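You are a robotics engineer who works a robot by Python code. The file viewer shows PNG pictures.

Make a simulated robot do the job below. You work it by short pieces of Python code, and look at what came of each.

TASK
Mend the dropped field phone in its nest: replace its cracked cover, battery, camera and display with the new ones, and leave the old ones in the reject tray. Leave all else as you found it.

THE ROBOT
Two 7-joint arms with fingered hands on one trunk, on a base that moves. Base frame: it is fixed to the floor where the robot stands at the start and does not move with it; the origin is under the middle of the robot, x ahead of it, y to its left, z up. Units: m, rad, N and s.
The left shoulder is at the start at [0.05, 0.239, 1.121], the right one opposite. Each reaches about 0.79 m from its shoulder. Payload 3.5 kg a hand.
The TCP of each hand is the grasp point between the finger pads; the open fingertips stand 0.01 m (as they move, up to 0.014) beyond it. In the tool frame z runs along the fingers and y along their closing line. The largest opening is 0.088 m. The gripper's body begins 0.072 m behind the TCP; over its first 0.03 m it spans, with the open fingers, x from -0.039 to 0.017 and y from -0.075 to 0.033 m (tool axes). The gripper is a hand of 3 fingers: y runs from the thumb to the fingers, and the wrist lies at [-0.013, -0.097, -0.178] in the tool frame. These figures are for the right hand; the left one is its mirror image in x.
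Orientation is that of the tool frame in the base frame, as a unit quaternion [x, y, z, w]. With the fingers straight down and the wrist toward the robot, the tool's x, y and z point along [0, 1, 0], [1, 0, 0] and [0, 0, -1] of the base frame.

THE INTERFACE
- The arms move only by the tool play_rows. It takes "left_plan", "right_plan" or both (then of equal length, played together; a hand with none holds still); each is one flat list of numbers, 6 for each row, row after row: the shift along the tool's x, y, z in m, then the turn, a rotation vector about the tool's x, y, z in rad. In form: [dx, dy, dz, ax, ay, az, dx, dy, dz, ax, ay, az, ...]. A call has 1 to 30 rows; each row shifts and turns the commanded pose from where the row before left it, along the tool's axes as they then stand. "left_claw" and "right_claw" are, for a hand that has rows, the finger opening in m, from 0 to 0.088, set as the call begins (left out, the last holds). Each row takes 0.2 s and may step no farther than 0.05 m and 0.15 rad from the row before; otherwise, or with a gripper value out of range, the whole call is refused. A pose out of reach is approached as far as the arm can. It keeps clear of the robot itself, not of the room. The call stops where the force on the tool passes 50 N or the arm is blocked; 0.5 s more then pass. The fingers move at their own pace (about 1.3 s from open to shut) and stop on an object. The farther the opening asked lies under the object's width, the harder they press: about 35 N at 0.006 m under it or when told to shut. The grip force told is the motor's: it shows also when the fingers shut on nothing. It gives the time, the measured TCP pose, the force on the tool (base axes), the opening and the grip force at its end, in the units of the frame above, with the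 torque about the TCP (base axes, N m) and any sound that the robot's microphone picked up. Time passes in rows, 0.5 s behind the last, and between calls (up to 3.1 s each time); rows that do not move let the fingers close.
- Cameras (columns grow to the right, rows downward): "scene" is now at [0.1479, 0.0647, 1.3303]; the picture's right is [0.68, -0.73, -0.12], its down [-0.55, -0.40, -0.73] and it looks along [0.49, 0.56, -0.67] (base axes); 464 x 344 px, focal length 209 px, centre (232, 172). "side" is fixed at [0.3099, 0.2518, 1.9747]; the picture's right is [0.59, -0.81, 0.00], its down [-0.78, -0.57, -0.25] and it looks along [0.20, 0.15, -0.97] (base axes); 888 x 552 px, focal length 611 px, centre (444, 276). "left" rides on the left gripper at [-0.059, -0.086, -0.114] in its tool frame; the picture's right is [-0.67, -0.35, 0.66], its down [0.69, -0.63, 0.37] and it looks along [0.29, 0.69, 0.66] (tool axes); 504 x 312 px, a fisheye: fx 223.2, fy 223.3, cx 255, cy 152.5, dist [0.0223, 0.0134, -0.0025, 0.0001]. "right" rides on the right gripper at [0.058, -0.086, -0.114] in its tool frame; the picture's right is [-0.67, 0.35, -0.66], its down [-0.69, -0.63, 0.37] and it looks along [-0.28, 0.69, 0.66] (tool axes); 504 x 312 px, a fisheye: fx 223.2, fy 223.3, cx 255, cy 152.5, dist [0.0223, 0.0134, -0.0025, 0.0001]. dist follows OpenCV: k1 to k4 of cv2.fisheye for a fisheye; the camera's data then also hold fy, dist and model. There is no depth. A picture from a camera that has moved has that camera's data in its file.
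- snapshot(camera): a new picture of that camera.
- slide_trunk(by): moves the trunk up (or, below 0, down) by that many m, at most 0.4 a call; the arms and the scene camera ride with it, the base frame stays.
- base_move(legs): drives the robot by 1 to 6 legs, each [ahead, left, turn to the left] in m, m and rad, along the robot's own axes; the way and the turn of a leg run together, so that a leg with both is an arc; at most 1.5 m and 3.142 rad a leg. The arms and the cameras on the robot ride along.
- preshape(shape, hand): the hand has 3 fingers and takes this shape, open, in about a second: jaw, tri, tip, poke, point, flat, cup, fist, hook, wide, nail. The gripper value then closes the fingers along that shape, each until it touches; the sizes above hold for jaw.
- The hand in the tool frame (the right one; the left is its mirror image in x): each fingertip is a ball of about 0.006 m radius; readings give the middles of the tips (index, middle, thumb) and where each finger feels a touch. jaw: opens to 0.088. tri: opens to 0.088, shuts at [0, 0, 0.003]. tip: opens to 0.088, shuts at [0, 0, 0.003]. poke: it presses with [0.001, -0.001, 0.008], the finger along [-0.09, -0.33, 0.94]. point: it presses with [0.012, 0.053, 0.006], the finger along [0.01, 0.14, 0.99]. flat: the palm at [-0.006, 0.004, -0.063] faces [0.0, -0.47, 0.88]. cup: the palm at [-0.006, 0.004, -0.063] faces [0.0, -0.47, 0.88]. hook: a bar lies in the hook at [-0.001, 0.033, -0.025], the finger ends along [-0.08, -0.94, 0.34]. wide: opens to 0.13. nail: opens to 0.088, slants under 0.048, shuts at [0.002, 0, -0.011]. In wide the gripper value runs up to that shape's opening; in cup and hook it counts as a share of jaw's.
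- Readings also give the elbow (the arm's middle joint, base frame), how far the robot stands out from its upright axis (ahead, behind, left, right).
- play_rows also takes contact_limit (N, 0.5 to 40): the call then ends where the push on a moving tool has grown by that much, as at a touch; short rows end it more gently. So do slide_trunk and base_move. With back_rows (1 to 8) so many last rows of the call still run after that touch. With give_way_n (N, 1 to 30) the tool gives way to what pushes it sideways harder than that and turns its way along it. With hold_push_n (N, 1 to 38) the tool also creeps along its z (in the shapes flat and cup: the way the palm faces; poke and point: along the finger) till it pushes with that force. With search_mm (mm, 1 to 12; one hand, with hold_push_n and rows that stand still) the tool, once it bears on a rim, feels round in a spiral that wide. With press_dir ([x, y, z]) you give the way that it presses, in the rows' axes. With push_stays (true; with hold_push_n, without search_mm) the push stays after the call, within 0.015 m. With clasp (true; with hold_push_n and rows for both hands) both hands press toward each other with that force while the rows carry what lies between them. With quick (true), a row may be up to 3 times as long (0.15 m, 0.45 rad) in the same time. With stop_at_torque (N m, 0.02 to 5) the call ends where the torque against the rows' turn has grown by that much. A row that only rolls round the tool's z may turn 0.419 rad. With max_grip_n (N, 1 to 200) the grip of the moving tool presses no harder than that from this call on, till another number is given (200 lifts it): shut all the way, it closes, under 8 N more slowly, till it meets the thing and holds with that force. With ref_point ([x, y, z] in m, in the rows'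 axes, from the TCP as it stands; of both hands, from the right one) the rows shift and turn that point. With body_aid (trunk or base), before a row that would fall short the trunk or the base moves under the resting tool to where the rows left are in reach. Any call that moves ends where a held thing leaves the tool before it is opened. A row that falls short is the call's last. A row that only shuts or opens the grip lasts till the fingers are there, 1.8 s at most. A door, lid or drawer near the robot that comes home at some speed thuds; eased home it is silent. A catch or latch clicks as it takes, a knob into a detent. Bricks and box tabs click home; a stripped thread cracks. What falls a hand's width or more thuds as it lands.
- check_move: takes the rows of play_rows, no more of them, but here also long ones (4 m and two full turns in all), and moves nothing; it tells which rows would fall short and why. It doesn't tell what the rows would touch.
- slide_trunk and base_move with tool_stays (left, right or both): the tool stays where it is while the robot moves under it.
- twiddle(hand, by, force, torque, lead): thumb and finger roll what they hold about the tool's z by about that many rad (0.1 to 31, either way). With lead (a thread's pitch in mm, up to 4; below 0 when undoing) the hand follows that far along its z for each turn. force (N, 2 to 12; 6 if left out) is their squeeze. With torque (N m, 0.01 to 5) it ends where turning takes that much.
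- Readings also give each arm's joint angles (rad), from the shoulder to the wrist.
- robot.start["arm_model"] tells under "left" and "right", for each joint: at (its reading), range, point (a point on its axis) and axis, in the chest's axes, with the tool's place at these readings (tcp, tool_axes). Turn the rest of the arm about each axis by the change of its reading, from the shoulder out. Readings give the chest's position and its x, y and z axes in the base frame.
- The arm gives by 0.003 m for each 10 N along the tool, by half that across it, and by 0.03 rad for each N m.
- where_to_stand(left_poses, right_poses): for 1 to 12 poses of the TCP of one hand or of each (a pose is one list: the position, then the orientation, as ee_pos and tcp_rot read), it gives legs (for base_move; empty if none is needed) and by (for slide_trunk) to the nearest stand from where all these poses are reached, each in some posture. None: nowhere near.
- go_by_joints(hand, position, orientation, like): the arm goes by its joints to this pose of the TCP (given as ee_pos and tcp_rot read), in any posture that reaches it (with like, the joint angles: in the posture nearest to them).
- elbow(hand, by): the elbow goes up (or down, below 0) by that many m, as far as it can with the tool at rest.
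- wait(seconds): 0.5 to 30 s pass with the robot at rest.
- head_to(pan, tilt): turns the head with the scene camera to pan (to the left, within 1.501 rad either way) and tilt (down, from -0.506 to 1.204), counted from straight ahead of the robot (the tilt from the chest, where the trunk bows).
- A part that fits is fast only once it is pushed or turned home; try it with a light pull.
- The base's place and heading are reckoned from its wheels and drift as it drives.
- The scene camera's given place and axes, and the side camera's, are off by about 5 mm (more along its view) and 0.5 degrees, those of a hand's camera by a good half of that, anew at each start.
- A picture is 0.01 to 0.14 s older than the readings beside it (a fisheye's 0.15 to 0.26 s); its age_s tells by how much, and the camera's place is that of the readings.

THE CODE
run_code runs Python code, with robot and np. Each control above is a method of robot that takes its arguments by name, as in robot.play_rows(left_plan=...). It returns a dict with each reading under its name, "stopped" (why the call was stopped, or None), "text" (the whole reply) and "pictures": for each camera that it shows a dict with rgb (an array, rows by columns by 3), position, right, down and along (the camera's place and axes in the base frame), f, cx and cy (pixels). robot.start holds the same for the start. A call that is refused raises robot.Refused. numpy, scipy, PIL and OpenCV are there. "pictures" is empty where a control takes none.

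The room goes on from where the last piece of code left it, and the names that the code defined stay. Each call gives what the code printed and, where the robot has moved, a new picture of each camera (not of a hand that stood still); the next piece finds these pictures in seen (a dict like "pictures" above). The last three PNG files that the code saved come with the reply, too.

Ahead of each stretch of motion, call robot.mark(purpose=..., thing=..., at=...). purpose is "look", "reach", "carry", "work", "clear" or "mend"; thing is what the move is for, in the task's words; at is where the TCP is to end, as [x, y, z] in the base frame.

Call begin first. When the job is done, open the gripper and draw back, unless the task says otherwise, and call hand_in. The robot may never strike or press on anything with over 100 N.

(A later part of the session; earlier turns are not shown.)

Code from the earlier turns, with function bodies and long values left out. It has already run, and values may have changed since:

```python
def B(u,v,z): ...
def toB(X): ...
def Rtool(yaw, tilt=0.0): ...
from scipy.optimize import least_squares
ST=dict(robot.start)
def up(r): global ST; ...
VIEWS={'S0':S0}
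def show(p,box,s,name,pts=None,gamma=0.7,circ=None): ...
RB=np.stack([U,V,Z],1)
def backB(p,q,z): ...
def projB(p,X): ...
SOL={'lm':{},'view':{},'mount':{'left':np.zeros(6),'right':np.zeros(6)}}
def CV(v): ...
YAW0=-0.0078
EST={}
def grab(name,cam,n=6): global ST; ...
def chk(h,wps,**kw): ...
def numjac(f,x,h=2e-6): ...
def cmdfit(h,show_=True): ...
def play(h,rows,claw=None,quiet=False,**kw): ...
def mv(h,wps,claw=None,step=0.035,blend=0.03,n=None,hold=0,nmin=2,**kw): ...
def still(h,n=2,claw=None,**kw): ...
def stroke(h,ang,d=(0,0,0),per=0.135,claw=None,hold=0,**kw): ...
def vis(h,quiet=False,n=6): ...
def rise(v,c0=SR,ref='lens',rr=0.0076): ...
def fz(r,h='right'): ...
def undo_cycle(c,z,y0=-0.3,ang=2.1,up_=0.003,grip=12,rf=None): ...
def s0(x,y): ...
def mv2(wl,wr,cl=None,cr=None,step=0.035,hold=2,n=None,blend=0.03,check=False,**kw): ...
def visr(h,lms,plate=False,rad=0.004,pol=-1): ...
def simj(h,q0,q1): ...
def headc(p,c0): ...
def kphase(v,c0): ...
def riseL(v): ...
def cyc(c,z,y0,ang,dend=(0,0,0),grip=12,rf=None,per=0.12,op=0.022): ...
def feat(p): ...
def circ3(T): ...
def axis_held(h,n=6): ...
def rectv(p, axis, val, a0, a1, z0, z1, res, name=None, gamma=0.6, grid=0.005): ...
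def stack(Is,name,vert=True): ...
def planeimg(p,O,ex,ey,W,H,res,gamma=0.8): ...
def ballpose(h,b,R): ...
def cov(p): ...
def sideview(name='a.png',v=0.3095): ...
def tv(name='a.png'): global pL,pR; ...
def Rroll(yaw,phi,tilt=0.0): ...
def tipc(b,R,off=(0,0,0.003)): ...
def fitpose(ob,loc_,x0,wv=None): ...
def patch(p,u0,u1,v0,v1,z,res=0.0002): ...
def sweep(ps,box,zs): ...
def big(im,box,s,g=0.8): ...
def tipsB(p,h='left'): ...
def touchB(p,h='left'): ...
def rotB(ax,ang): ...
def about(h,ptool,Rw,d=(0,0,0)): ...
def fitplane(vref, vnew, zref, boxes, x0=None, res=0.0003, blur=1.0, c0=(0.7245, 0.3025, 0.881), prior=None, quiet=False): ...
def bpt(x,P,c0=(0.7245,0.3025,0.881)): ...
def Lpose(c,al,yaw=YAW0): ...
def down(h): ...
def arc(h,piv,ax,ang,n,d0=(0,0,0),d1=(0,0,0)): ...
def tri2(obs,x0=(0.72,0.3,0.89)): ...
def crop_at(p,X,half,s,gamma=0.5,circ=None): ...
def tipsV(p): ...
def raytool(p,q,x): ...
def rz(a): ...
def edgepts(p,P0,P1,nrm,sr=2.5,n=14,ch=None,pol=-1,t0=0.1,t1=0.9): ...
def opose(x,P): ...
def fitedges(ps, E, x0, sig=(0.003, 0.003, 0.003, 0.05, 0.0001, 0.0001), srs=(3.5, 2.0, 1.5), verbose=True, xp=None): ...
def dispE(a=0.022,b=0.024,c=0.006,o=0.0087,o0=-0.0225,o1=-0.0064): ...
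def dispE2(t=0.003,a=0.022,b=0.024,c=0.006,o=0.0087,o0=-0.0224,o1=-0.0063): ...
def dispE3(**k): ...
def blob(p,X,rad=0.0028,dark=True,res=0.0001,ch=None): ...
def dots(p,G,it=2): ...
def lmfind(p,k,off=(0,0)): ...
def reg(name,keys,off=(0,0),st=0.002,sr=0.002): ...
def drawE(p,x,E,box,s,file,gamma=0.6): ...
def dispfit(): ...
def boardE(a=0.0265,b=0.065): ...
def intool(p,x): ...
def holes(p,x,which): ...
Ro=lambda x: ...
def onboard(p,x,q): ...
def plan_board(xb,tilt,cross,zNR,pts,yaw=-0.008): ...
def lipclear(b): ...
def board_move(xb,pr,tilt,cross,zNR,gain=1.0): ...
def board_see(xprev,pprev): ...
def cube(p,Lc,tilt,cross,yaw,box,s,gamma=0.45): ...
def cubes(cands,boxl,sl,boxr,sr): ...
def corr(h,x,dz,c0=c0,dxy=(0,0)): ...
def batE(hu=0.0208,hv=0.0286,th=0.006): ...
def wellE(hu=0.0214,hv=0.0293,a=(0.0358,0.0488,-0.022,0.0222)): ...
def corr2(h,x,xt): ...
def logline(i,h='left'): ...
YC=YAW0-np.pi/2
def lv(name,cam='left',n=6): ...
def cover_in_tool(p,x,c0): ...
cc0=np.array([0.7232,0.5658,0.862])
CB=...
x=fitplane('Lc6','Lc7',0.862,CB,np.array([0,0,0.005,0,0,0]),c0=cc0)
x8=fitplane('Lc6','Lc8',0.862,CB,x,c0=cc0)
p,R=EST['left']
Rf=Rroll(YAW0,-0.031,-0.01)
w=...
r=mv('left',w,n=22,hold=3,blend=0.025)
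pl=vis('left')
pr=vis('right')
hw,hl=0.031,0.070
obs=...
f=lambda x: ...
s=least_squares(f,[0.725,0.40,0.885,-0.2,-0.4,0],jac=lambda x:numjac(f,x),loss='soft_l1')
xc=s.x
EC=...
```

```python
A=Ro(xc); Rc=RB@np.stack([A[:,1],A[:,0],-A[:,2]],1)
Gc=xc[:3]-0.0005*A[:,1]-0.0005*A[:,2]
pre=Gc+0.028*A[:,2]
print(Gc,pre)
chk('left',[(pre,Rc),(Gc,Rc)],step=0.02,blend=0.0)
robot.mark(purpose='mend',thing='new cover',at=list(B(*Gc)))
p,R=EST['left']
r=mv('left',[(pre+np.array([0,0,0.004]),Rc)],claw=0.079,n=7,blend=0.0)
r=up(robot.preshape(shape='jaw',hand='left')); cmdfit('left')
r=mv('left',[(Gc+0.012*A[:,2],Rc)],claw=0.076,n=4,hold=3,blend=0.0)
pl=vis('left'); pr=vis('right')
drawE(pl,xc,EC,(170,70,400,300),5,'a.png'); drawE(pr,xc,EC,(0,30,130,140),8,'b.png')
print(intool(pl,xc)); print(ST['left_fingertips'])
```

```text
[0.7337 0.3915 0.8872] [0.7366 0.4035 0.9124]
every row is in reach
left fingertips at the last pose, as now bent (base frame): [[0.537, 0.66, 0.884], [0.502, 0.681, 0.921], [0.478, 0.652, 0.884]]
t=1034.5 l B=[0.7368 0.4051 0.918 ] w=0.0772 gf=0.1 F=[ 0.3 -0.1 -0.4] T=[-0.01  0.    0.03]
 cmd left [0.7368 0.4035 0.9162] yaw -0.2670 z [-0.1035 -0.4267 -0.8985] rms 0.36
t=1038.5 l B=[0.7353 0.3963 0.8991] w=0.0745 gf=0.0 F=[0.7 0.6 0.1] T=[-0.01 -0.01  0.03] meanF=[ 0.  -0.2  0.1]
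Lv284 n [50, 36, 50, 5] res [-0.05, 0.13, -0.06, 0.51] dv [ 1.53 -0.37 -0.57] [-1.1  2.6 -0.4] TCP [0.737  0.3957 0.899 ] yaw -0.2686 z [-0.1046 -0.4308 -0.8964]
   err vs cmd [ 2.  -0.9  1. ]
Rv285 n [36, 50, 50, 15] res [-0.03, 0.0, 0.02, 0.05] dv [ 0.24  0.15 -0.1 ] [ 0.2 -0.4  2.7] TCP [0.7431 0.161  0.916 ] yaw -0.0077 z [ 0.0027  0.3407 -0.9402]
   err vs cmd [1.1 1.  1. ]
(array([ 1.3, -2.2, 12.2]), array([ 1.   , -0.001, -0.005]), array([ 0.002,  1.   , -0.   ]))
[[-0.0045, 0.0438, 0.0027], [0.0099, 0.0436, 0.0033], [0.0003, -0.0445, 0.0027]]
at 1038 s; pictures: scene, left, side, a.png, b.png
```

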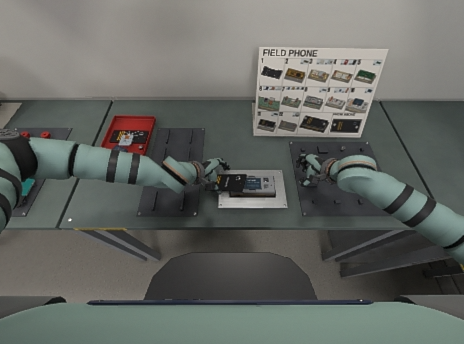

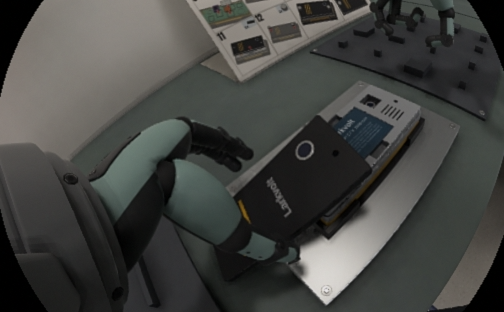

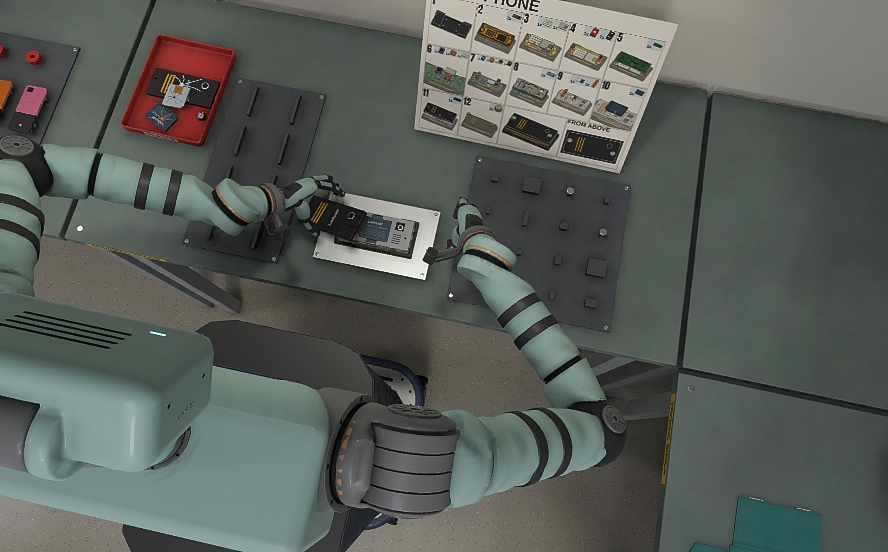

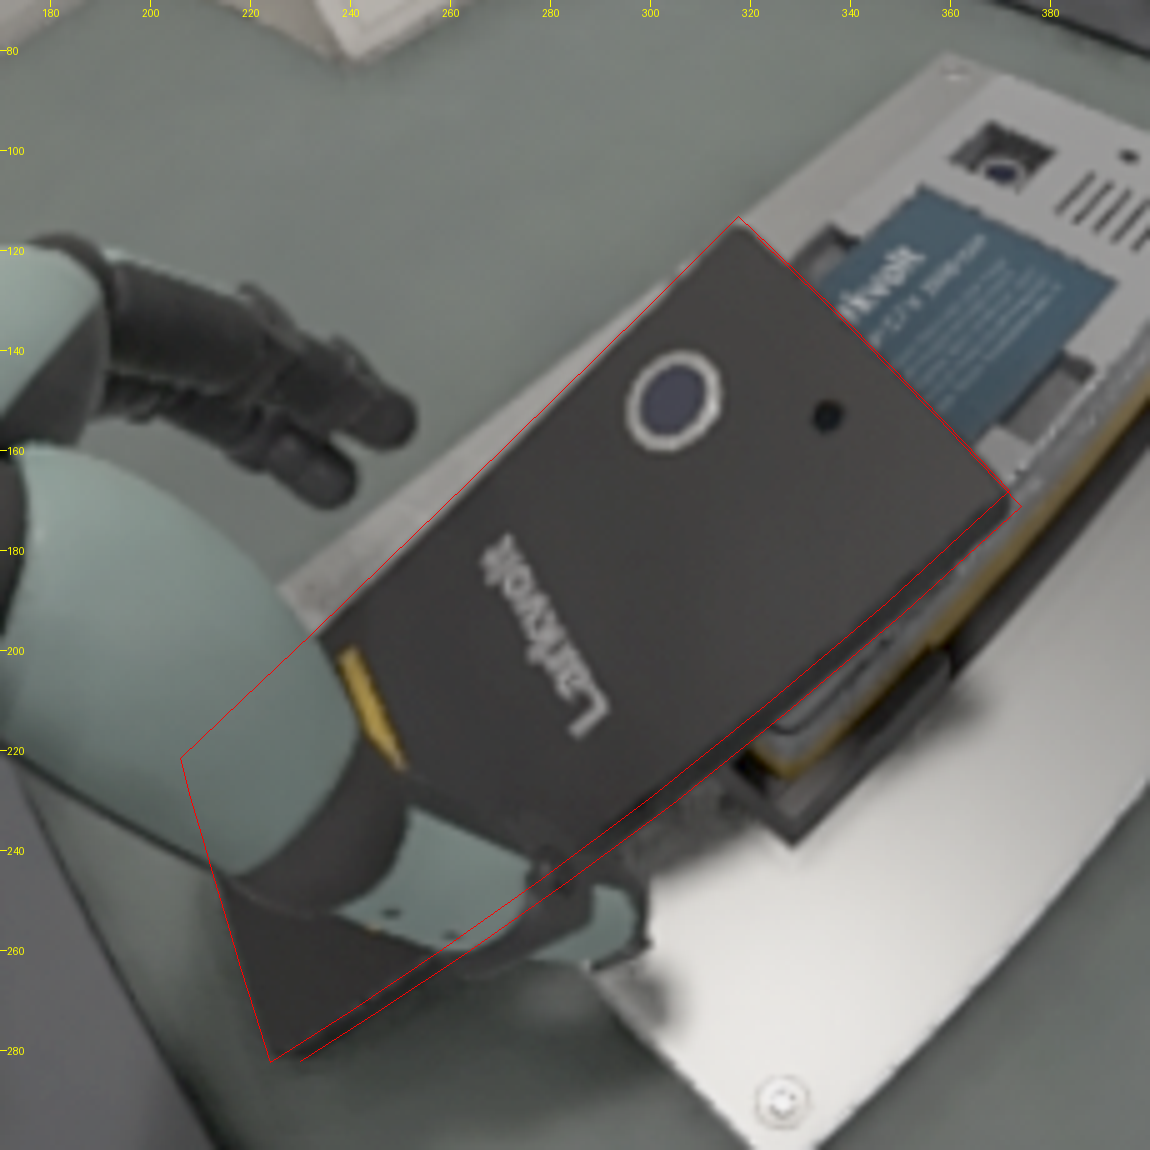

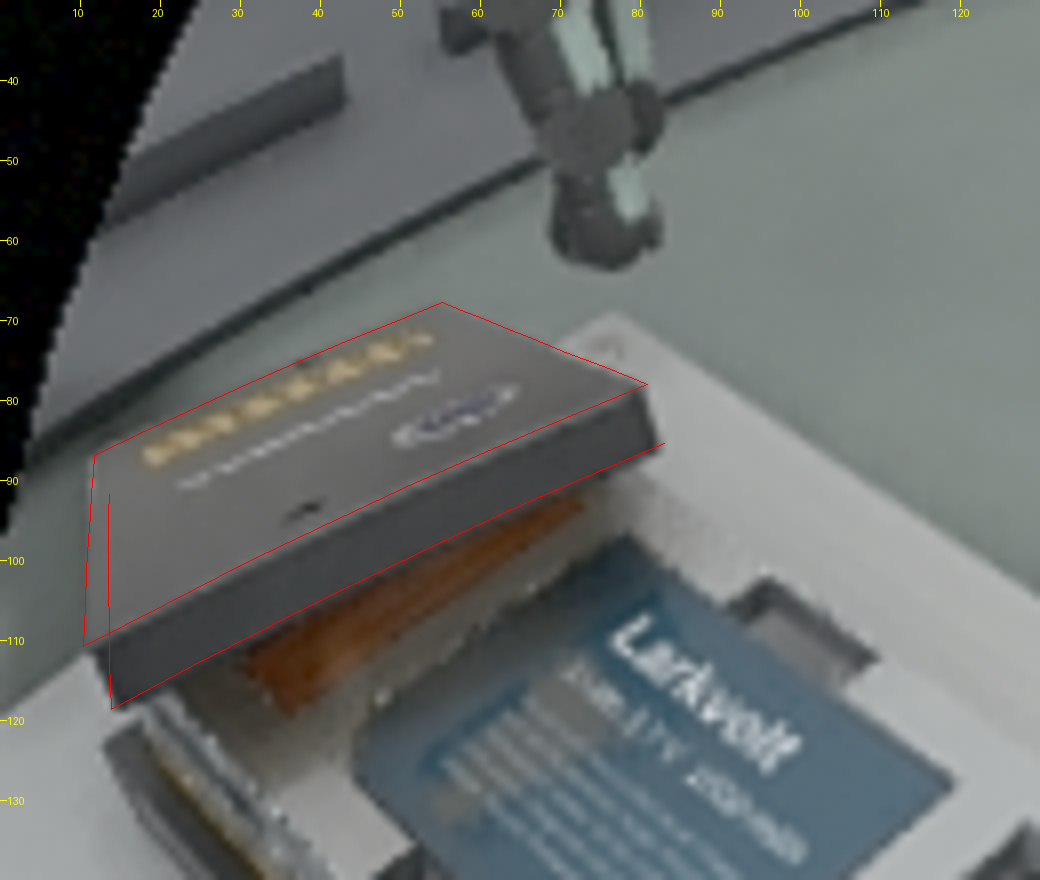

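```python
from scipy.ndimage import map_coordinates,gaussian_filter
xref=np.array([0.7249,0.5617,0.862,-np.pi/2-0.0055,0,0]); pcref=CV('Lc3')
CBX=dict(lens=(0.004,0.025,-0.056,-0.034),hr=(-0.011,-0.001,-0.065,-0.055),text=(-0.021,0.021,-0.014,-0.003),st=(-0.026,0.026,0.019,0.045),st1=(-0.002,0.026,0.020,0.027),hl=(0.001,0.011,0.055,0.065))
def coverpose(vs,x0,res=0.0004,quiet=False,sig=None):
    x=np.array(x0,float); items=[]
    for p,ks in vs:
        for k in ks:
            a0,a1,b0,b1=CBX[k]; AA,BB=np.meshgrid(np.arange(a0,a1,res),np.arange(b0,b1,res)); items.append((p,np.stack([AA.ravel(),BB.ravel(),0*AA.ravel()],1)))
    def samp(im,p,Y):
        q=projB(p,Y)-0.5; a=map_coordinates(im,[q[:,1],q[:,0]],order=1,mode='nearest'); a=a-a.mean(); return a/(a.std()+2)
    for bl in (1.8,0.8):
        g0=gaussian_filter(pcref['rgb'].astype(float).mean(2),bl); T=[samp(g0,pcref,opose(xref,X)) for p,X in items]
        G_={id(p):gaussian_filter(p['rgb'].astype(float).mean(2),bl) for p,_ in vs}
        def f(x):
            o=[(samp(G_[id(p)],p,opose(x,X))-t)*np.sqrt(1500/len(X)) for (p,X),t in zip(items,T)]
            if sig is not None: o.append((x-np.array(x0))/np.array(sig)*4)
            return np.concatenate(o)
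        s=least_squares(f,x,jac=lambda x:np.stack([(f(x+d)-f(x-d))/(2*d.sum()) for d in np.diag([1e-4]*3+[2e-3]*3)],1),x_scale=[1e-3]*3+[2e-2]*3,loss='soft_l1',f_scale=0.5,max_nfev=25); x=s.x
    if not quiet: print('cover',np.round(x,4),'rms %.2f'%np.sqrt(np.mean(s.fun**2)))
    return x
x1=coverpose([(pl,['lens','hr','text','st1'])],xc); print(intool(pl,x1))
x2=coverpose([(pl,['lens','hr','text','st1']),(CV('Lv282'),['lens','hr']),(pr,['lens','st'])],xc); print(intool(pl,x2))
```

```text
cover [ 0.7351  0.3919  0.8858 -0.2628 -0.4364  0.1123] rms 0.25
(array([ 2.1, -1. , 13.6]), array([ 1.   , -0.011, -0.009]), array([0.011, 1.   , 0.006]))
cover [ 0.734   0.3925  0.8877 -0.272  -0.4434  0.1155] rms 0.40
(array([ 1.5, -2.2, 11.8]), array([ 1.   , -0.002, -0.001]), array([0.002, 1.   , 0.007]))
at 1038 s; pictures: none, as the robot has not moved
```

```python
p,R=EST['left']
d=toB(R@np.array([0.0009,-0.0015,0.013]))
r=mv('left',[(p+d,R)],n=4,hold=1,blend=0.0,claw=0.071)
pl=vis('left')
x1=coverpose([(pl,['lens','hr','text','st1'])],x2); print(intool(pl,x1), intool(pl,x2))
```

```text
t=1039.6 l B=[0.7335 0.3926 0.8855] w=0.0697 gf=0.1 F=[ 0.6 -0.7  0.2] T=[ 0.02  0.04 -0.02]
Lv286 n [50, 28, 50, 4] res [0.02, 0.01, 0.7, 0.11] dv [0.17 0.98 1.08] [-0.1  1.2  0.9] TCP [0.7336 0.3936 0.887 ] yaw -0.2675 z [-0.1035 -0.4303 -0.8968]
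   err vs cmd [1.2 1.3 1.1]
cover [ 0.735   0.3923  0.8856 -0.2626 -0.4367  0.1105] rms 0.31
(array([-0.1,  1.7,  1.7]), array([ 1.   , -0.01 , -0.008]), array([0.01 , 1.   , 0.005])) (array([-1.2,  0.6, -0.1]), array([ 1.   , -0.001,  0.   ]), array([0.001, 1.   , 0.008]))
at 1040 s; pictures: scene, left, side
```

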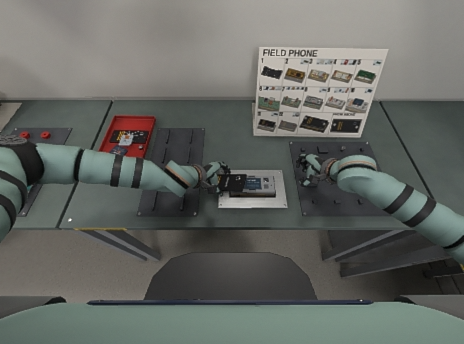

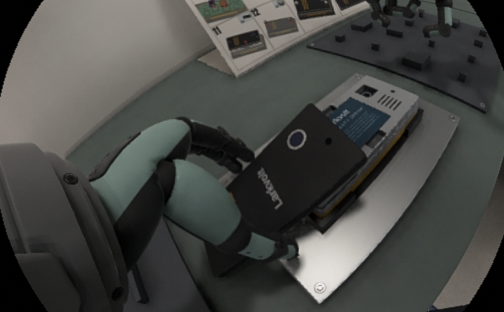

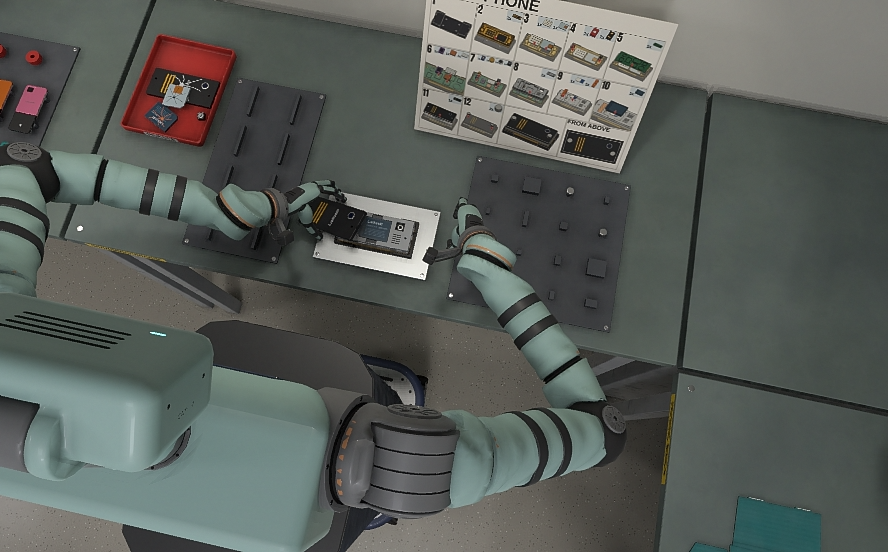

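```python
p,R=EST['left']
d=toB(R@np.array([-0.001,0.001,0.0019]))
r=mv('left',[(p+d,R)],n=2,blend=0.0)
r=still('left',4,claw=0.045,max_grip_n=10)
cmdfit('left')
pl=vis('left'); pr=vis('right')
x1=coverpose([(pl,['lens','hr','text','st1'])],x2); print(intool(pl,x1))
x3=coverpose([(pl,['lens','hr','text','st1']),(pr,['lens','st'])],x2); print(intool(pl,x3))
show(pl,(170,70,400,300),5,'a.png',gamma=0.6); show(pr,(0,30,130,140),8,'b.png',gamma=0.6)
```

```text
t=1040.3 l B=[0.7322 0.3902 0.8845] w=0.0697 gf=0.0 F=[ 0.2 -0.4  0.1] T=[ 0.    0.01 -0.04]
t=1041.7 l B=[0.7323 0.3904 0.8842] w=0.0568 gf=9.9 F=[ 0.7 -0.4 -0.2] T=[ 0.03 -0.03  0.  ] meanF=[0.1 0.1 0. ]
    left_touch: [[-0.0056, 0.031, 0.0026], [0.009, 0.0315, 0.003], [0.0002, -0.031, 0.002]] tips [[-0.0041, 0.0338, 0.0042], [0.0093, 0.035, 0.0029], [0.0004, -0.0353, 0.0023]]
 cmd left [0.7328 0.3903 0.8848] yaw -0.2667 z [-0.103  -0.4268 -0.8985] rms 0.24
Lv287 n [50, 27, 50, 5] res [0.02, -0.12, 0.17, -0.21] dv [1.2  0.02 0.14] [1.8 0.1 0. ] TCP [0.7336 0.3908 0.8846] yaw -0.2668 z [-0.1034 -0.429  -0.8973]
   err vs cmd [ 0.8  0.5 -0.1]
Rv288 n [36, 50, 50, 17] res [-0.03, 0.01, 0.02, 0.32] dv [ 0.18  0.1  -0.12] [ 0.7 -0.2  2.8] TCP [0.7431 0.1609 0.9159] yaw -0.0076 z [ 0.0025  0.3412 -0.94  ]
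   err vs cmd [1.1 0.9 0.9]
cover [ 0.735   0.393   0.8851 -0.2863 -0.4492  0.1115] rms 0.41
(array([ 2. ,  0.8, -1.5]), array([1.   , 0.015, 0.006]), array([-0.015,  1.   ,  0.003]))
cover [ 0.7336  0.3939  0.8874 -0.2734 -0.4291  0.1031] rms 0.49
(array([ 1.5, -0.8, -3.8]), array([ 1.   ,  0.003, -0.016]), array([-0.003,  1.   ,  0.   ]))
at 1042 s; pictures: scene, left, side, a.png, b.png
```

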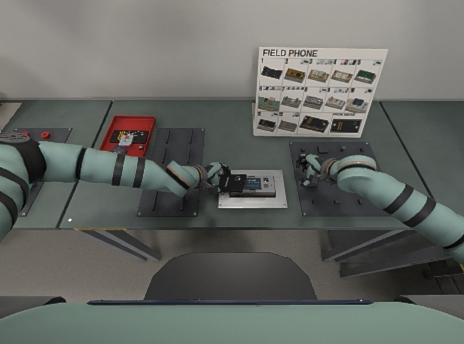

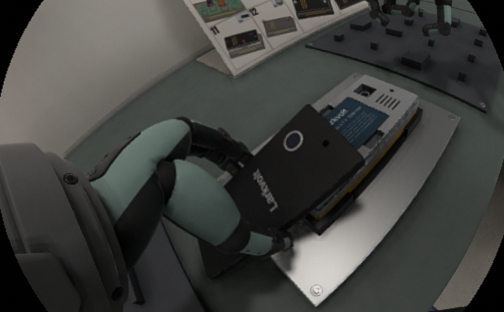

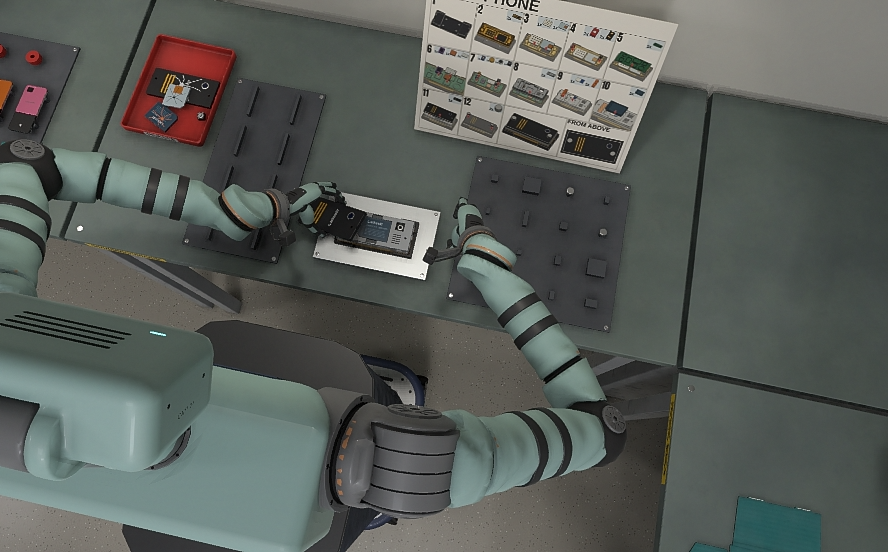

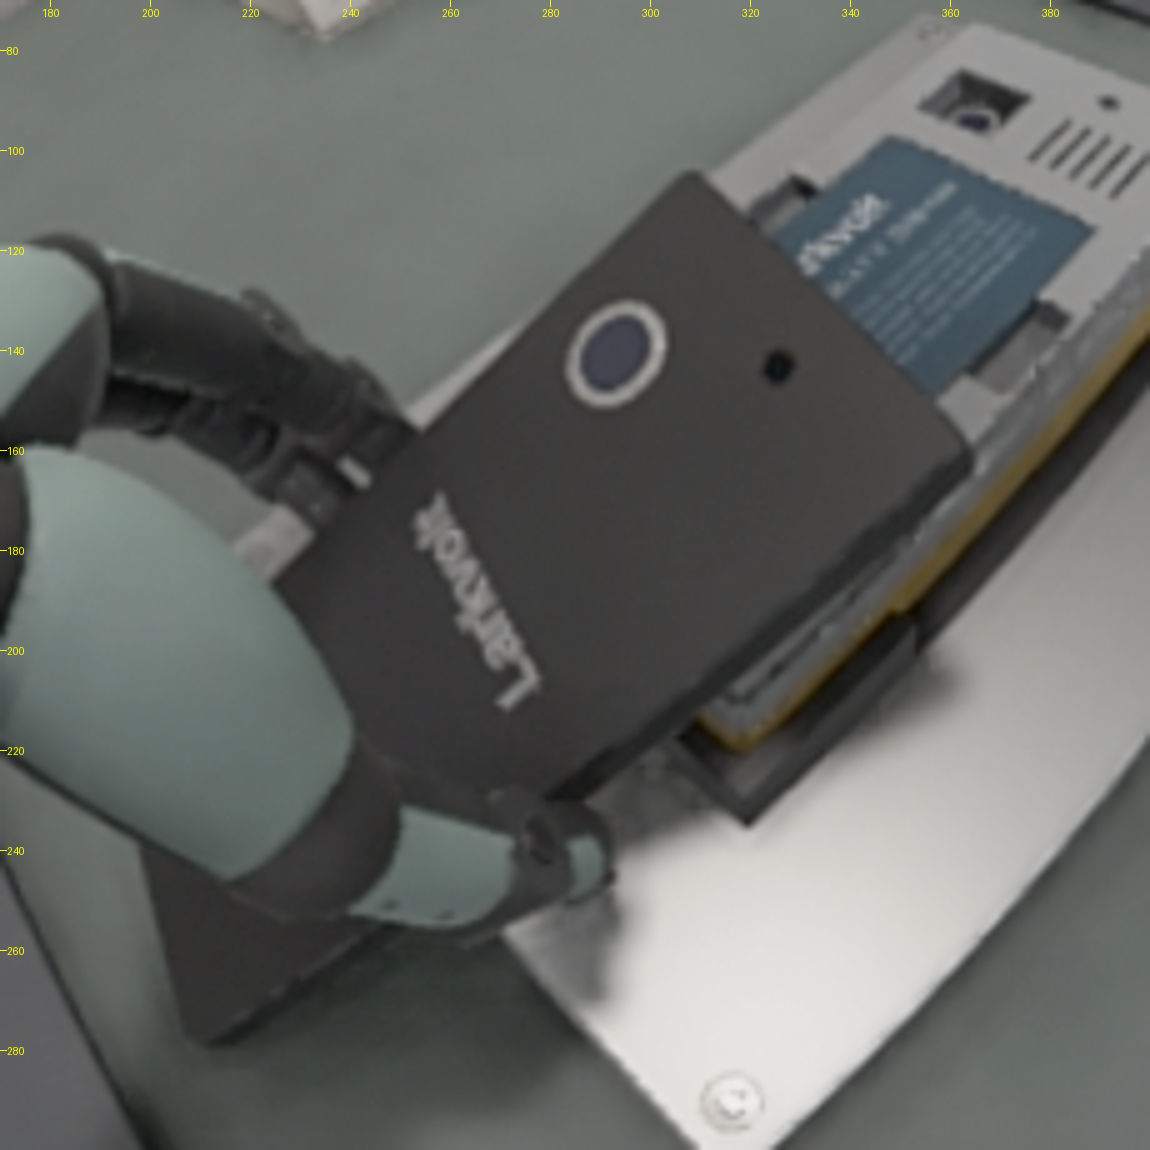

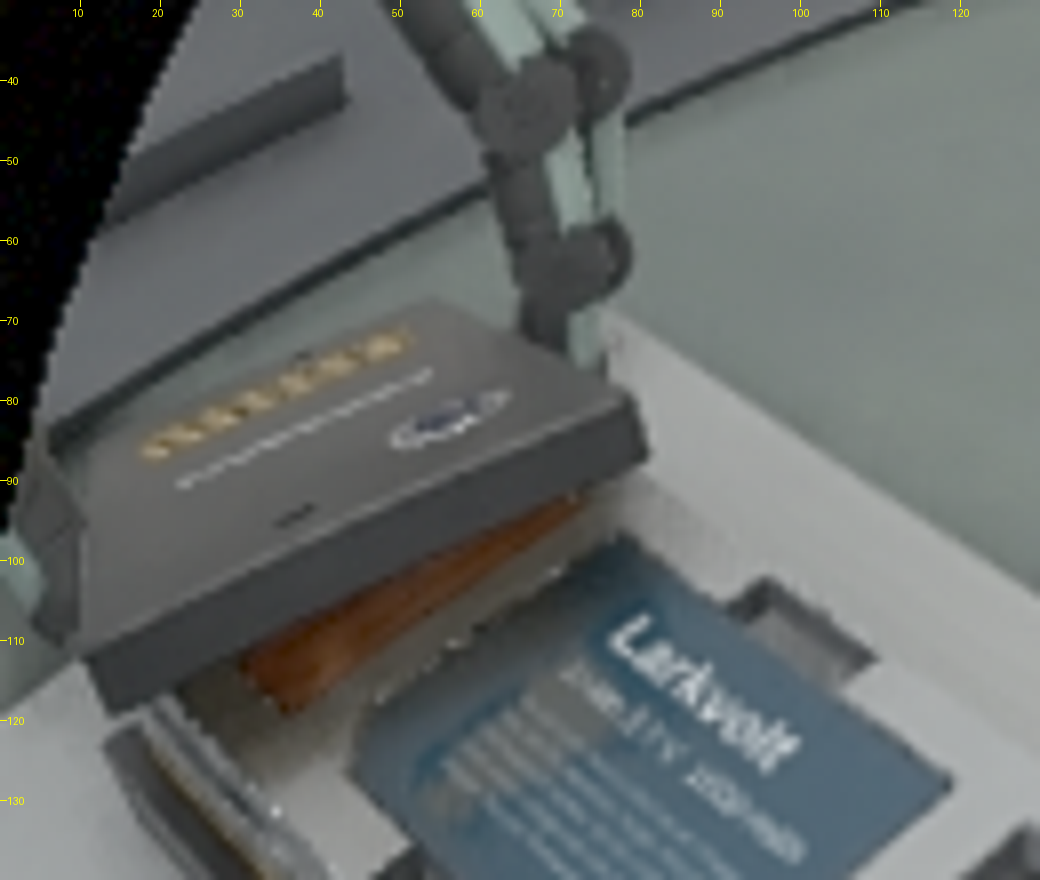

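```python
p,R=EST['left']
robot.mark(purpose='carry',thing='new cover',at=list(B(0.725,0.302,0.905)))
Rf=Rtool(YAW0)
w=[(p+np.array([0.001,0.004,0.018]),R),(np.array([0.728,0.35,0.917]),Rroll(-0.11,-0.17)),(np.array([0.7247,0.305,0.911]),Rf),(np.array([0.7247,0.3017,0.9045]),Rf)]
r=mv('left',w,n=13,hold=3,blend=0.012)
pl=vis('left'); pr=vis('right')
x0=np.array([0.725,0.3035,0.907,-0.008,0,0])
x1=coverpose([(pl,['lens','hr','text','st1'])],x0); print(intool(pl,x1))
x3=coverpose([(pl,['lens','hr','text','st1']),(pr,['lens','hr','text'])],x1); print(intool(pl,x3))
drawE(pl,x3,EC,(170,70,400,300),5,'a.png'); drawE(pr,x3,EC,(0,50,200,240),6,'b.png')
```

```text
t=1045.0 l B=[0.7234 0.3011 0.9045] w=0.0566 gf=9.4 F=[-0.3  0.3 -0.8] T=[ 0.04 -0.02 -0.02] meanF=[-0.2 -0.4 -0.3]
    left_touch: [[-0.0058, 0.0312, 0.0028], [0.009, 0.0311, 0.0032], [0.0007, -0.0313, 0.0019]] tips [[-0.0041, 0.0338, 0.0042], [0.0093, 0.035, 0.0029], [0.0004, -0.0353, 0.0023]]
Lv289 n [36, 8, 50, 13] res [-0.01, 0.03, 0.04, 0.04] dv [1.32 0.34 0.07] [0.9 1.6 1.6] TCP [0.7254 0.3013 0.905 ] yaw -0.0114 z [-0.0032 -0.0014 -1.    ]
   err vs cmd [ 0.7 -0.4  0.5]
Rv290 n [36, 47, 50, 3] res [-0.04, -0.01, 0.03, 0.08] dv [ 0.81 -0.48  0.56] [ 0.8 -0.8  1. ] TCP [0.7432 0.1609 0.916 ] yaw -0.0078 z [ 0.0018  0.3409 -0.9401]
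   err vs cmd [1.2 0.9 1. ]
cover [0.7255 0.303  0.9074 0.0108 0.0536 0.0047] rms 0.36
(array([ 1.7,  0.1, -2.4]), array([ 0.998, -0.022, -0.055]), array([0.022, 1.   , 0.001]))
cover [ 0.7248  0.3029  0.9079 -0.0091  0.0163  0.0093] rms 0.31
(array([ 1.6, -0.7, -2.8]), array([ 1.   , -0.002, -0.018]), array([0.002, 1.   , 0.006]))
at 1045 s; pictures: scene, left, side, a.png, b.png
```

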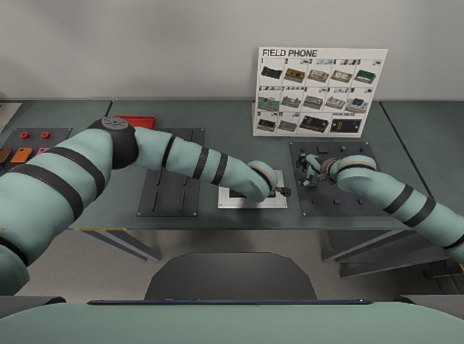

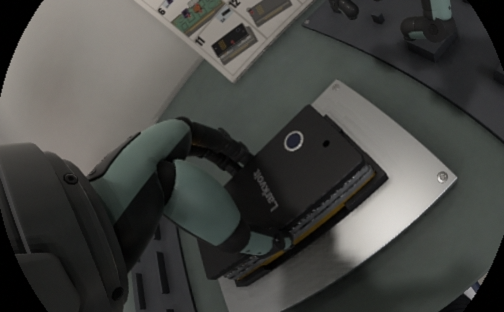

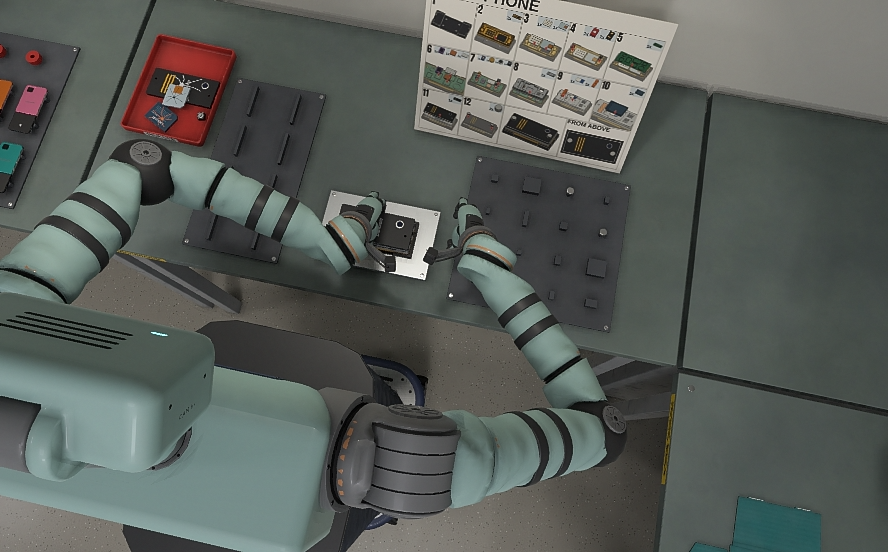

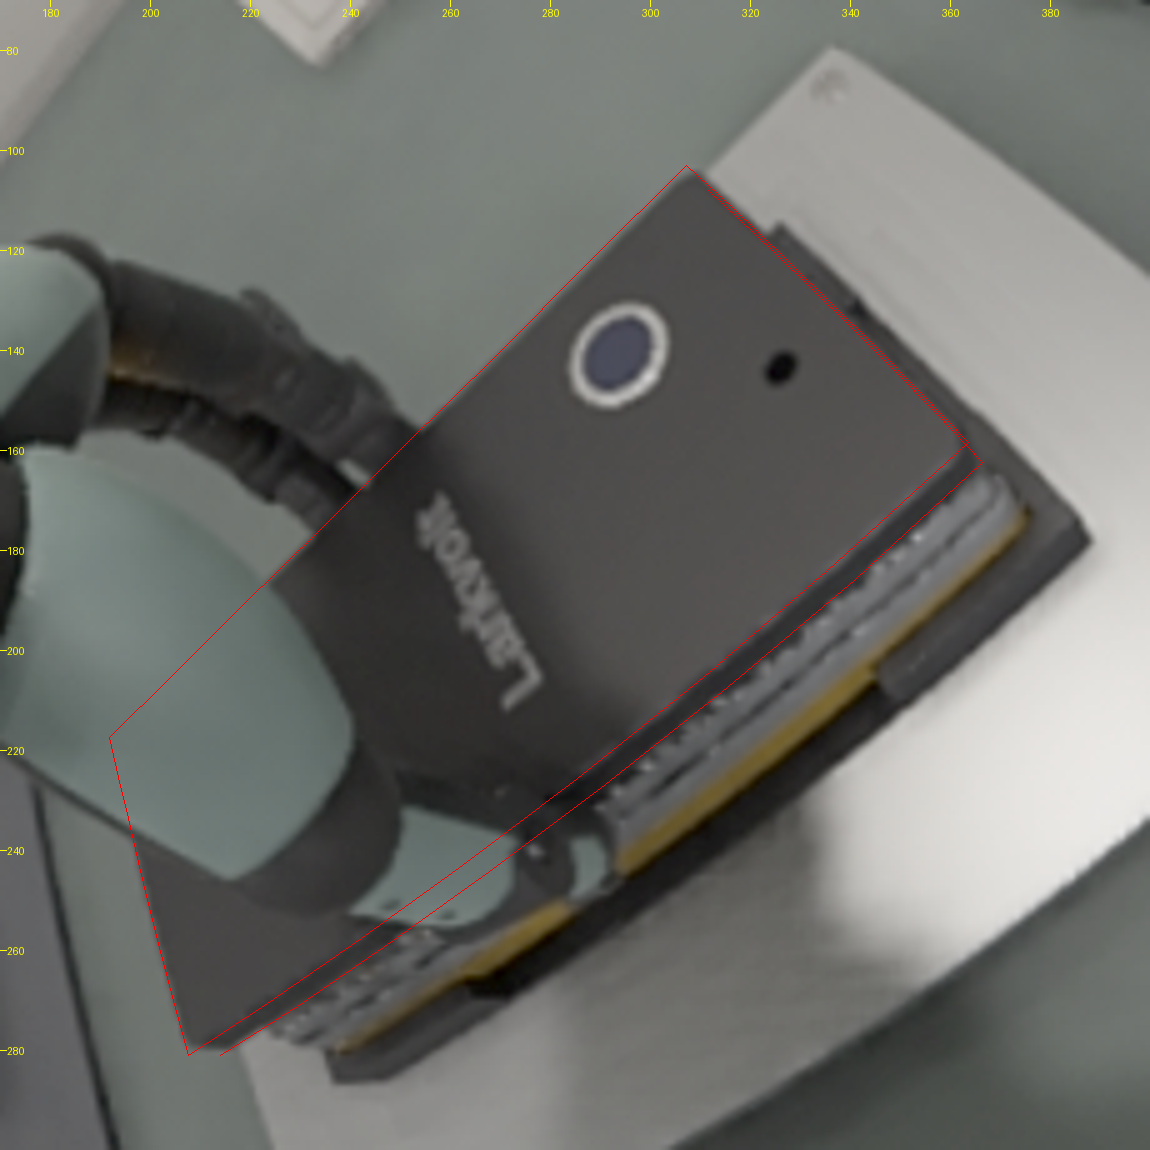

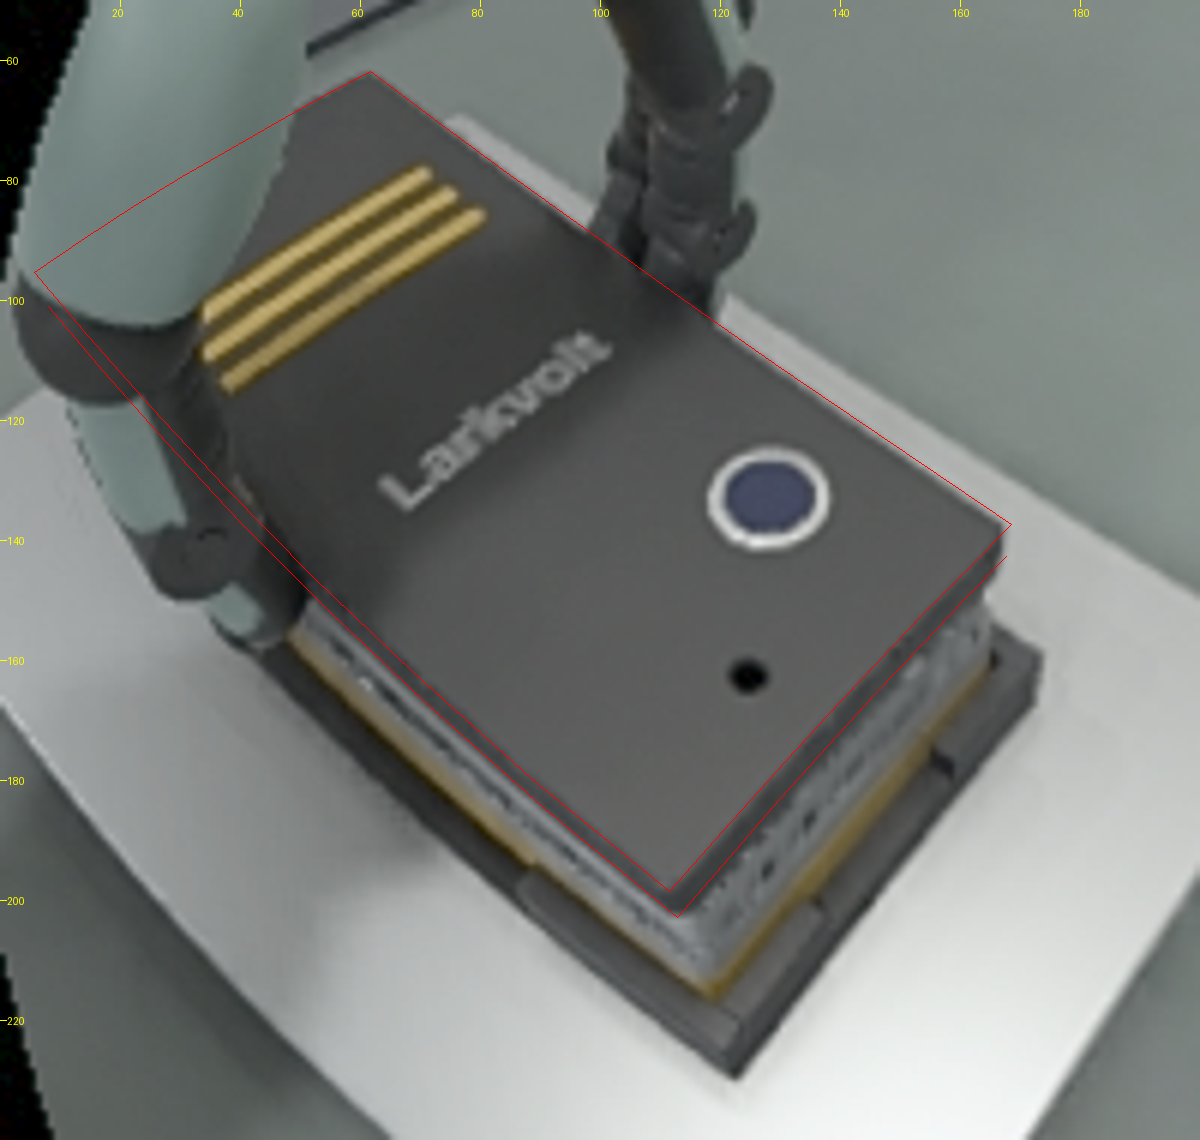

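```python
def dark(p,X,r=4):
    q=projB(p,np.array(X)); g=p['rgb'].astype(float).mean(2)
    for _ in range(3):
        x0,y0=int(q[0]),int(q[1]); W=g[y0-r:y0+r+1,x0-r:x0+r+1]; bg=np.median(np.r_[W[0],W[-1],W[:,0],W[:,-1]]); w=np.clip(bg-W-0.15*(bg-W.min()),0,None)
        yy,xx=np.mgrid[y0-r:y0+r+1,x0-r:x0+r+1]; q=np.array([(w*xx).sum(),(w*yy).sum()])/w.sum()+0.5
    return q
pa,pb,pc_=CV('Lv280'),CV('Rv281'),CV('Lv282')
HR=(0.7185,0.2435,0.8943); HL=(0.732,0.3635,0.8943)
for H,vs in ((HR,[pa,pb,pc_,CV('Rv283')]),(HL,[pa,pb])):
    o=[(p,dark(p,H,3 if p is pa and H is HR else 4)) for p in vs]; print(tri2(o,H)); print([np.round(backB(p,q,0.8943),4) for p,q in o])
H=opose(x3,(-0.0062,-0.06,0)); o=[(p,dark(p,H,5)) for p in (pl,pr)]; print('cover hole',tri2(o,H),H)
# old cover when seated
for a,b in (('Lv44','Rv45'),('Lv46','Rv47'),('Lv49','Rv50')):
    if a in VIEWS and b in VIEWS:
        xs=coverpose([(CV(a),['lens','hr']),(CV(b),['lens','hr'])],[0.725,0.303,0.8957,-0.008,0,0],sig=[0.003,0.003,0.003,0.02,0.002,0.002])
```

```text
(array([0.7181, 0.2436, 0.8936]), array([ 0.1,  0.1, -0. , -0.1,  0.1,  0. ,  0.1, -0.1]))
[array([0.718 , 0.2442, 0.8943]), array([0.7178, 0.2432, 0.8943]), array([0.7177, 0.244 , 0.8943]), array([0.7177, 0.2433, 0.8943])]
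(array([0.731 , 0.3629, 0.8949]), array([-0., -0., -0.,  0.]))
[array([0.7313, 0.3627, 0.8943]), array([0.7313, 0.3637, 0.8943])]
cover hole (array([0.7179, 0.2431, 0.907 ]), array([ 0.1,  0. ,  0. , -0.1])) [0.718 0.243 0.907]
cover [ 0.7291  0.3032  0.8985 -0.0663  0.0439 -0.0038] rms 1.26
cover [ 0.7232  0.3021  0.8969  0.0168  0.0007 -0.0004] rms 0.76
cover [ 0.7244  0.3031  0.8964  0.003   0.0002 -0.0001] rms 0.65
at 1045 s; pictures: none, as the robot has not moved
```

```python
xt=np.array([0.7246,0.3034,0.9018,-0.007,0.0,0.0])
tg=corr2('left',x3,xt)
r=mv('left',[tg],n=3,hold=3,blend=0.0)
pl=vis('left'); pr=vis('right')
x3=coverpose([(pl,['lens','hr','text','st1']),(pr,['lens','hr','text','st1'])],xt); print(intool(pl,x3))
H=opose(x3,(-0.0062,-0.06,0)); o=[(p,dark(p,H,5)) for p in (pl,pr)]; print('cover hole',tri2(o,H),H)
show(pl,(170,70,400,300),5,'a.png',gamma=0.6); show(pr,(0,50,200,240),6,'b.png',gamma=0.6)
```

```text
t=1046.3 l B=[0.7244 0.3014 0.8993] w=0.0562 gf=9.9 F=[ 0.1 -0.3 -0.1] T=[-0.01 -0.02 -0.04] meanF=[ 0.3 -0.2 -0.2]
    left_touch: [[-0.0041, 0.031, 0.003], [0.008, 0.0309, 0.0033], [-0.0008, -0.0305, 0.0018]] tips [[-0.0041, 0.0338, 0.0042], [0.0093, 0.035, 0.0029], [-0.0011, -0.0349, 0.002]]
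Lv291 n [34, 8, 50, 12] res [-0.02, 0.02, 0.04, 0.06] dv [ 1.29 -0.11  0.32] [0.7 1.6 0.6] TCP [0.7263 0.301  0.8995] yaw -0.0107 z [ 0.0029 -0.017  -0.9999]
   err vs cmd [ 1.7 -1.2  1. ]
Rv292 n [35, 44, 50, 8] res [-0.05, -0.03, -0.02, 0.06] dv [ 0.75 -0.81  0.5 ] [ 0.7 -0.8  1.1] TCP [0.7432 0.1606 0.9159] yaw -0.0078 z [ 0.0017  0.3409 -0.9401]
   err vs cmd [1.2 0.6 0.9]
cover [ 0.7258  0.3022  0.9023  0.0077 -0.0085  0.0017] rms 0.32
(array([ 1.2, -0.4, -2.9]), array([ 1.   , -0.018, -0.009]), array([0.018, 1.   , 0.005]))
cover hole (array([0.7199, 0.2423, 0.9031]), array([-0., -0., -0.,  0.])) [0.7201 0.2422 0.9028]
at 1046 s; pictures: scene, left, side, a.png, b.png
```

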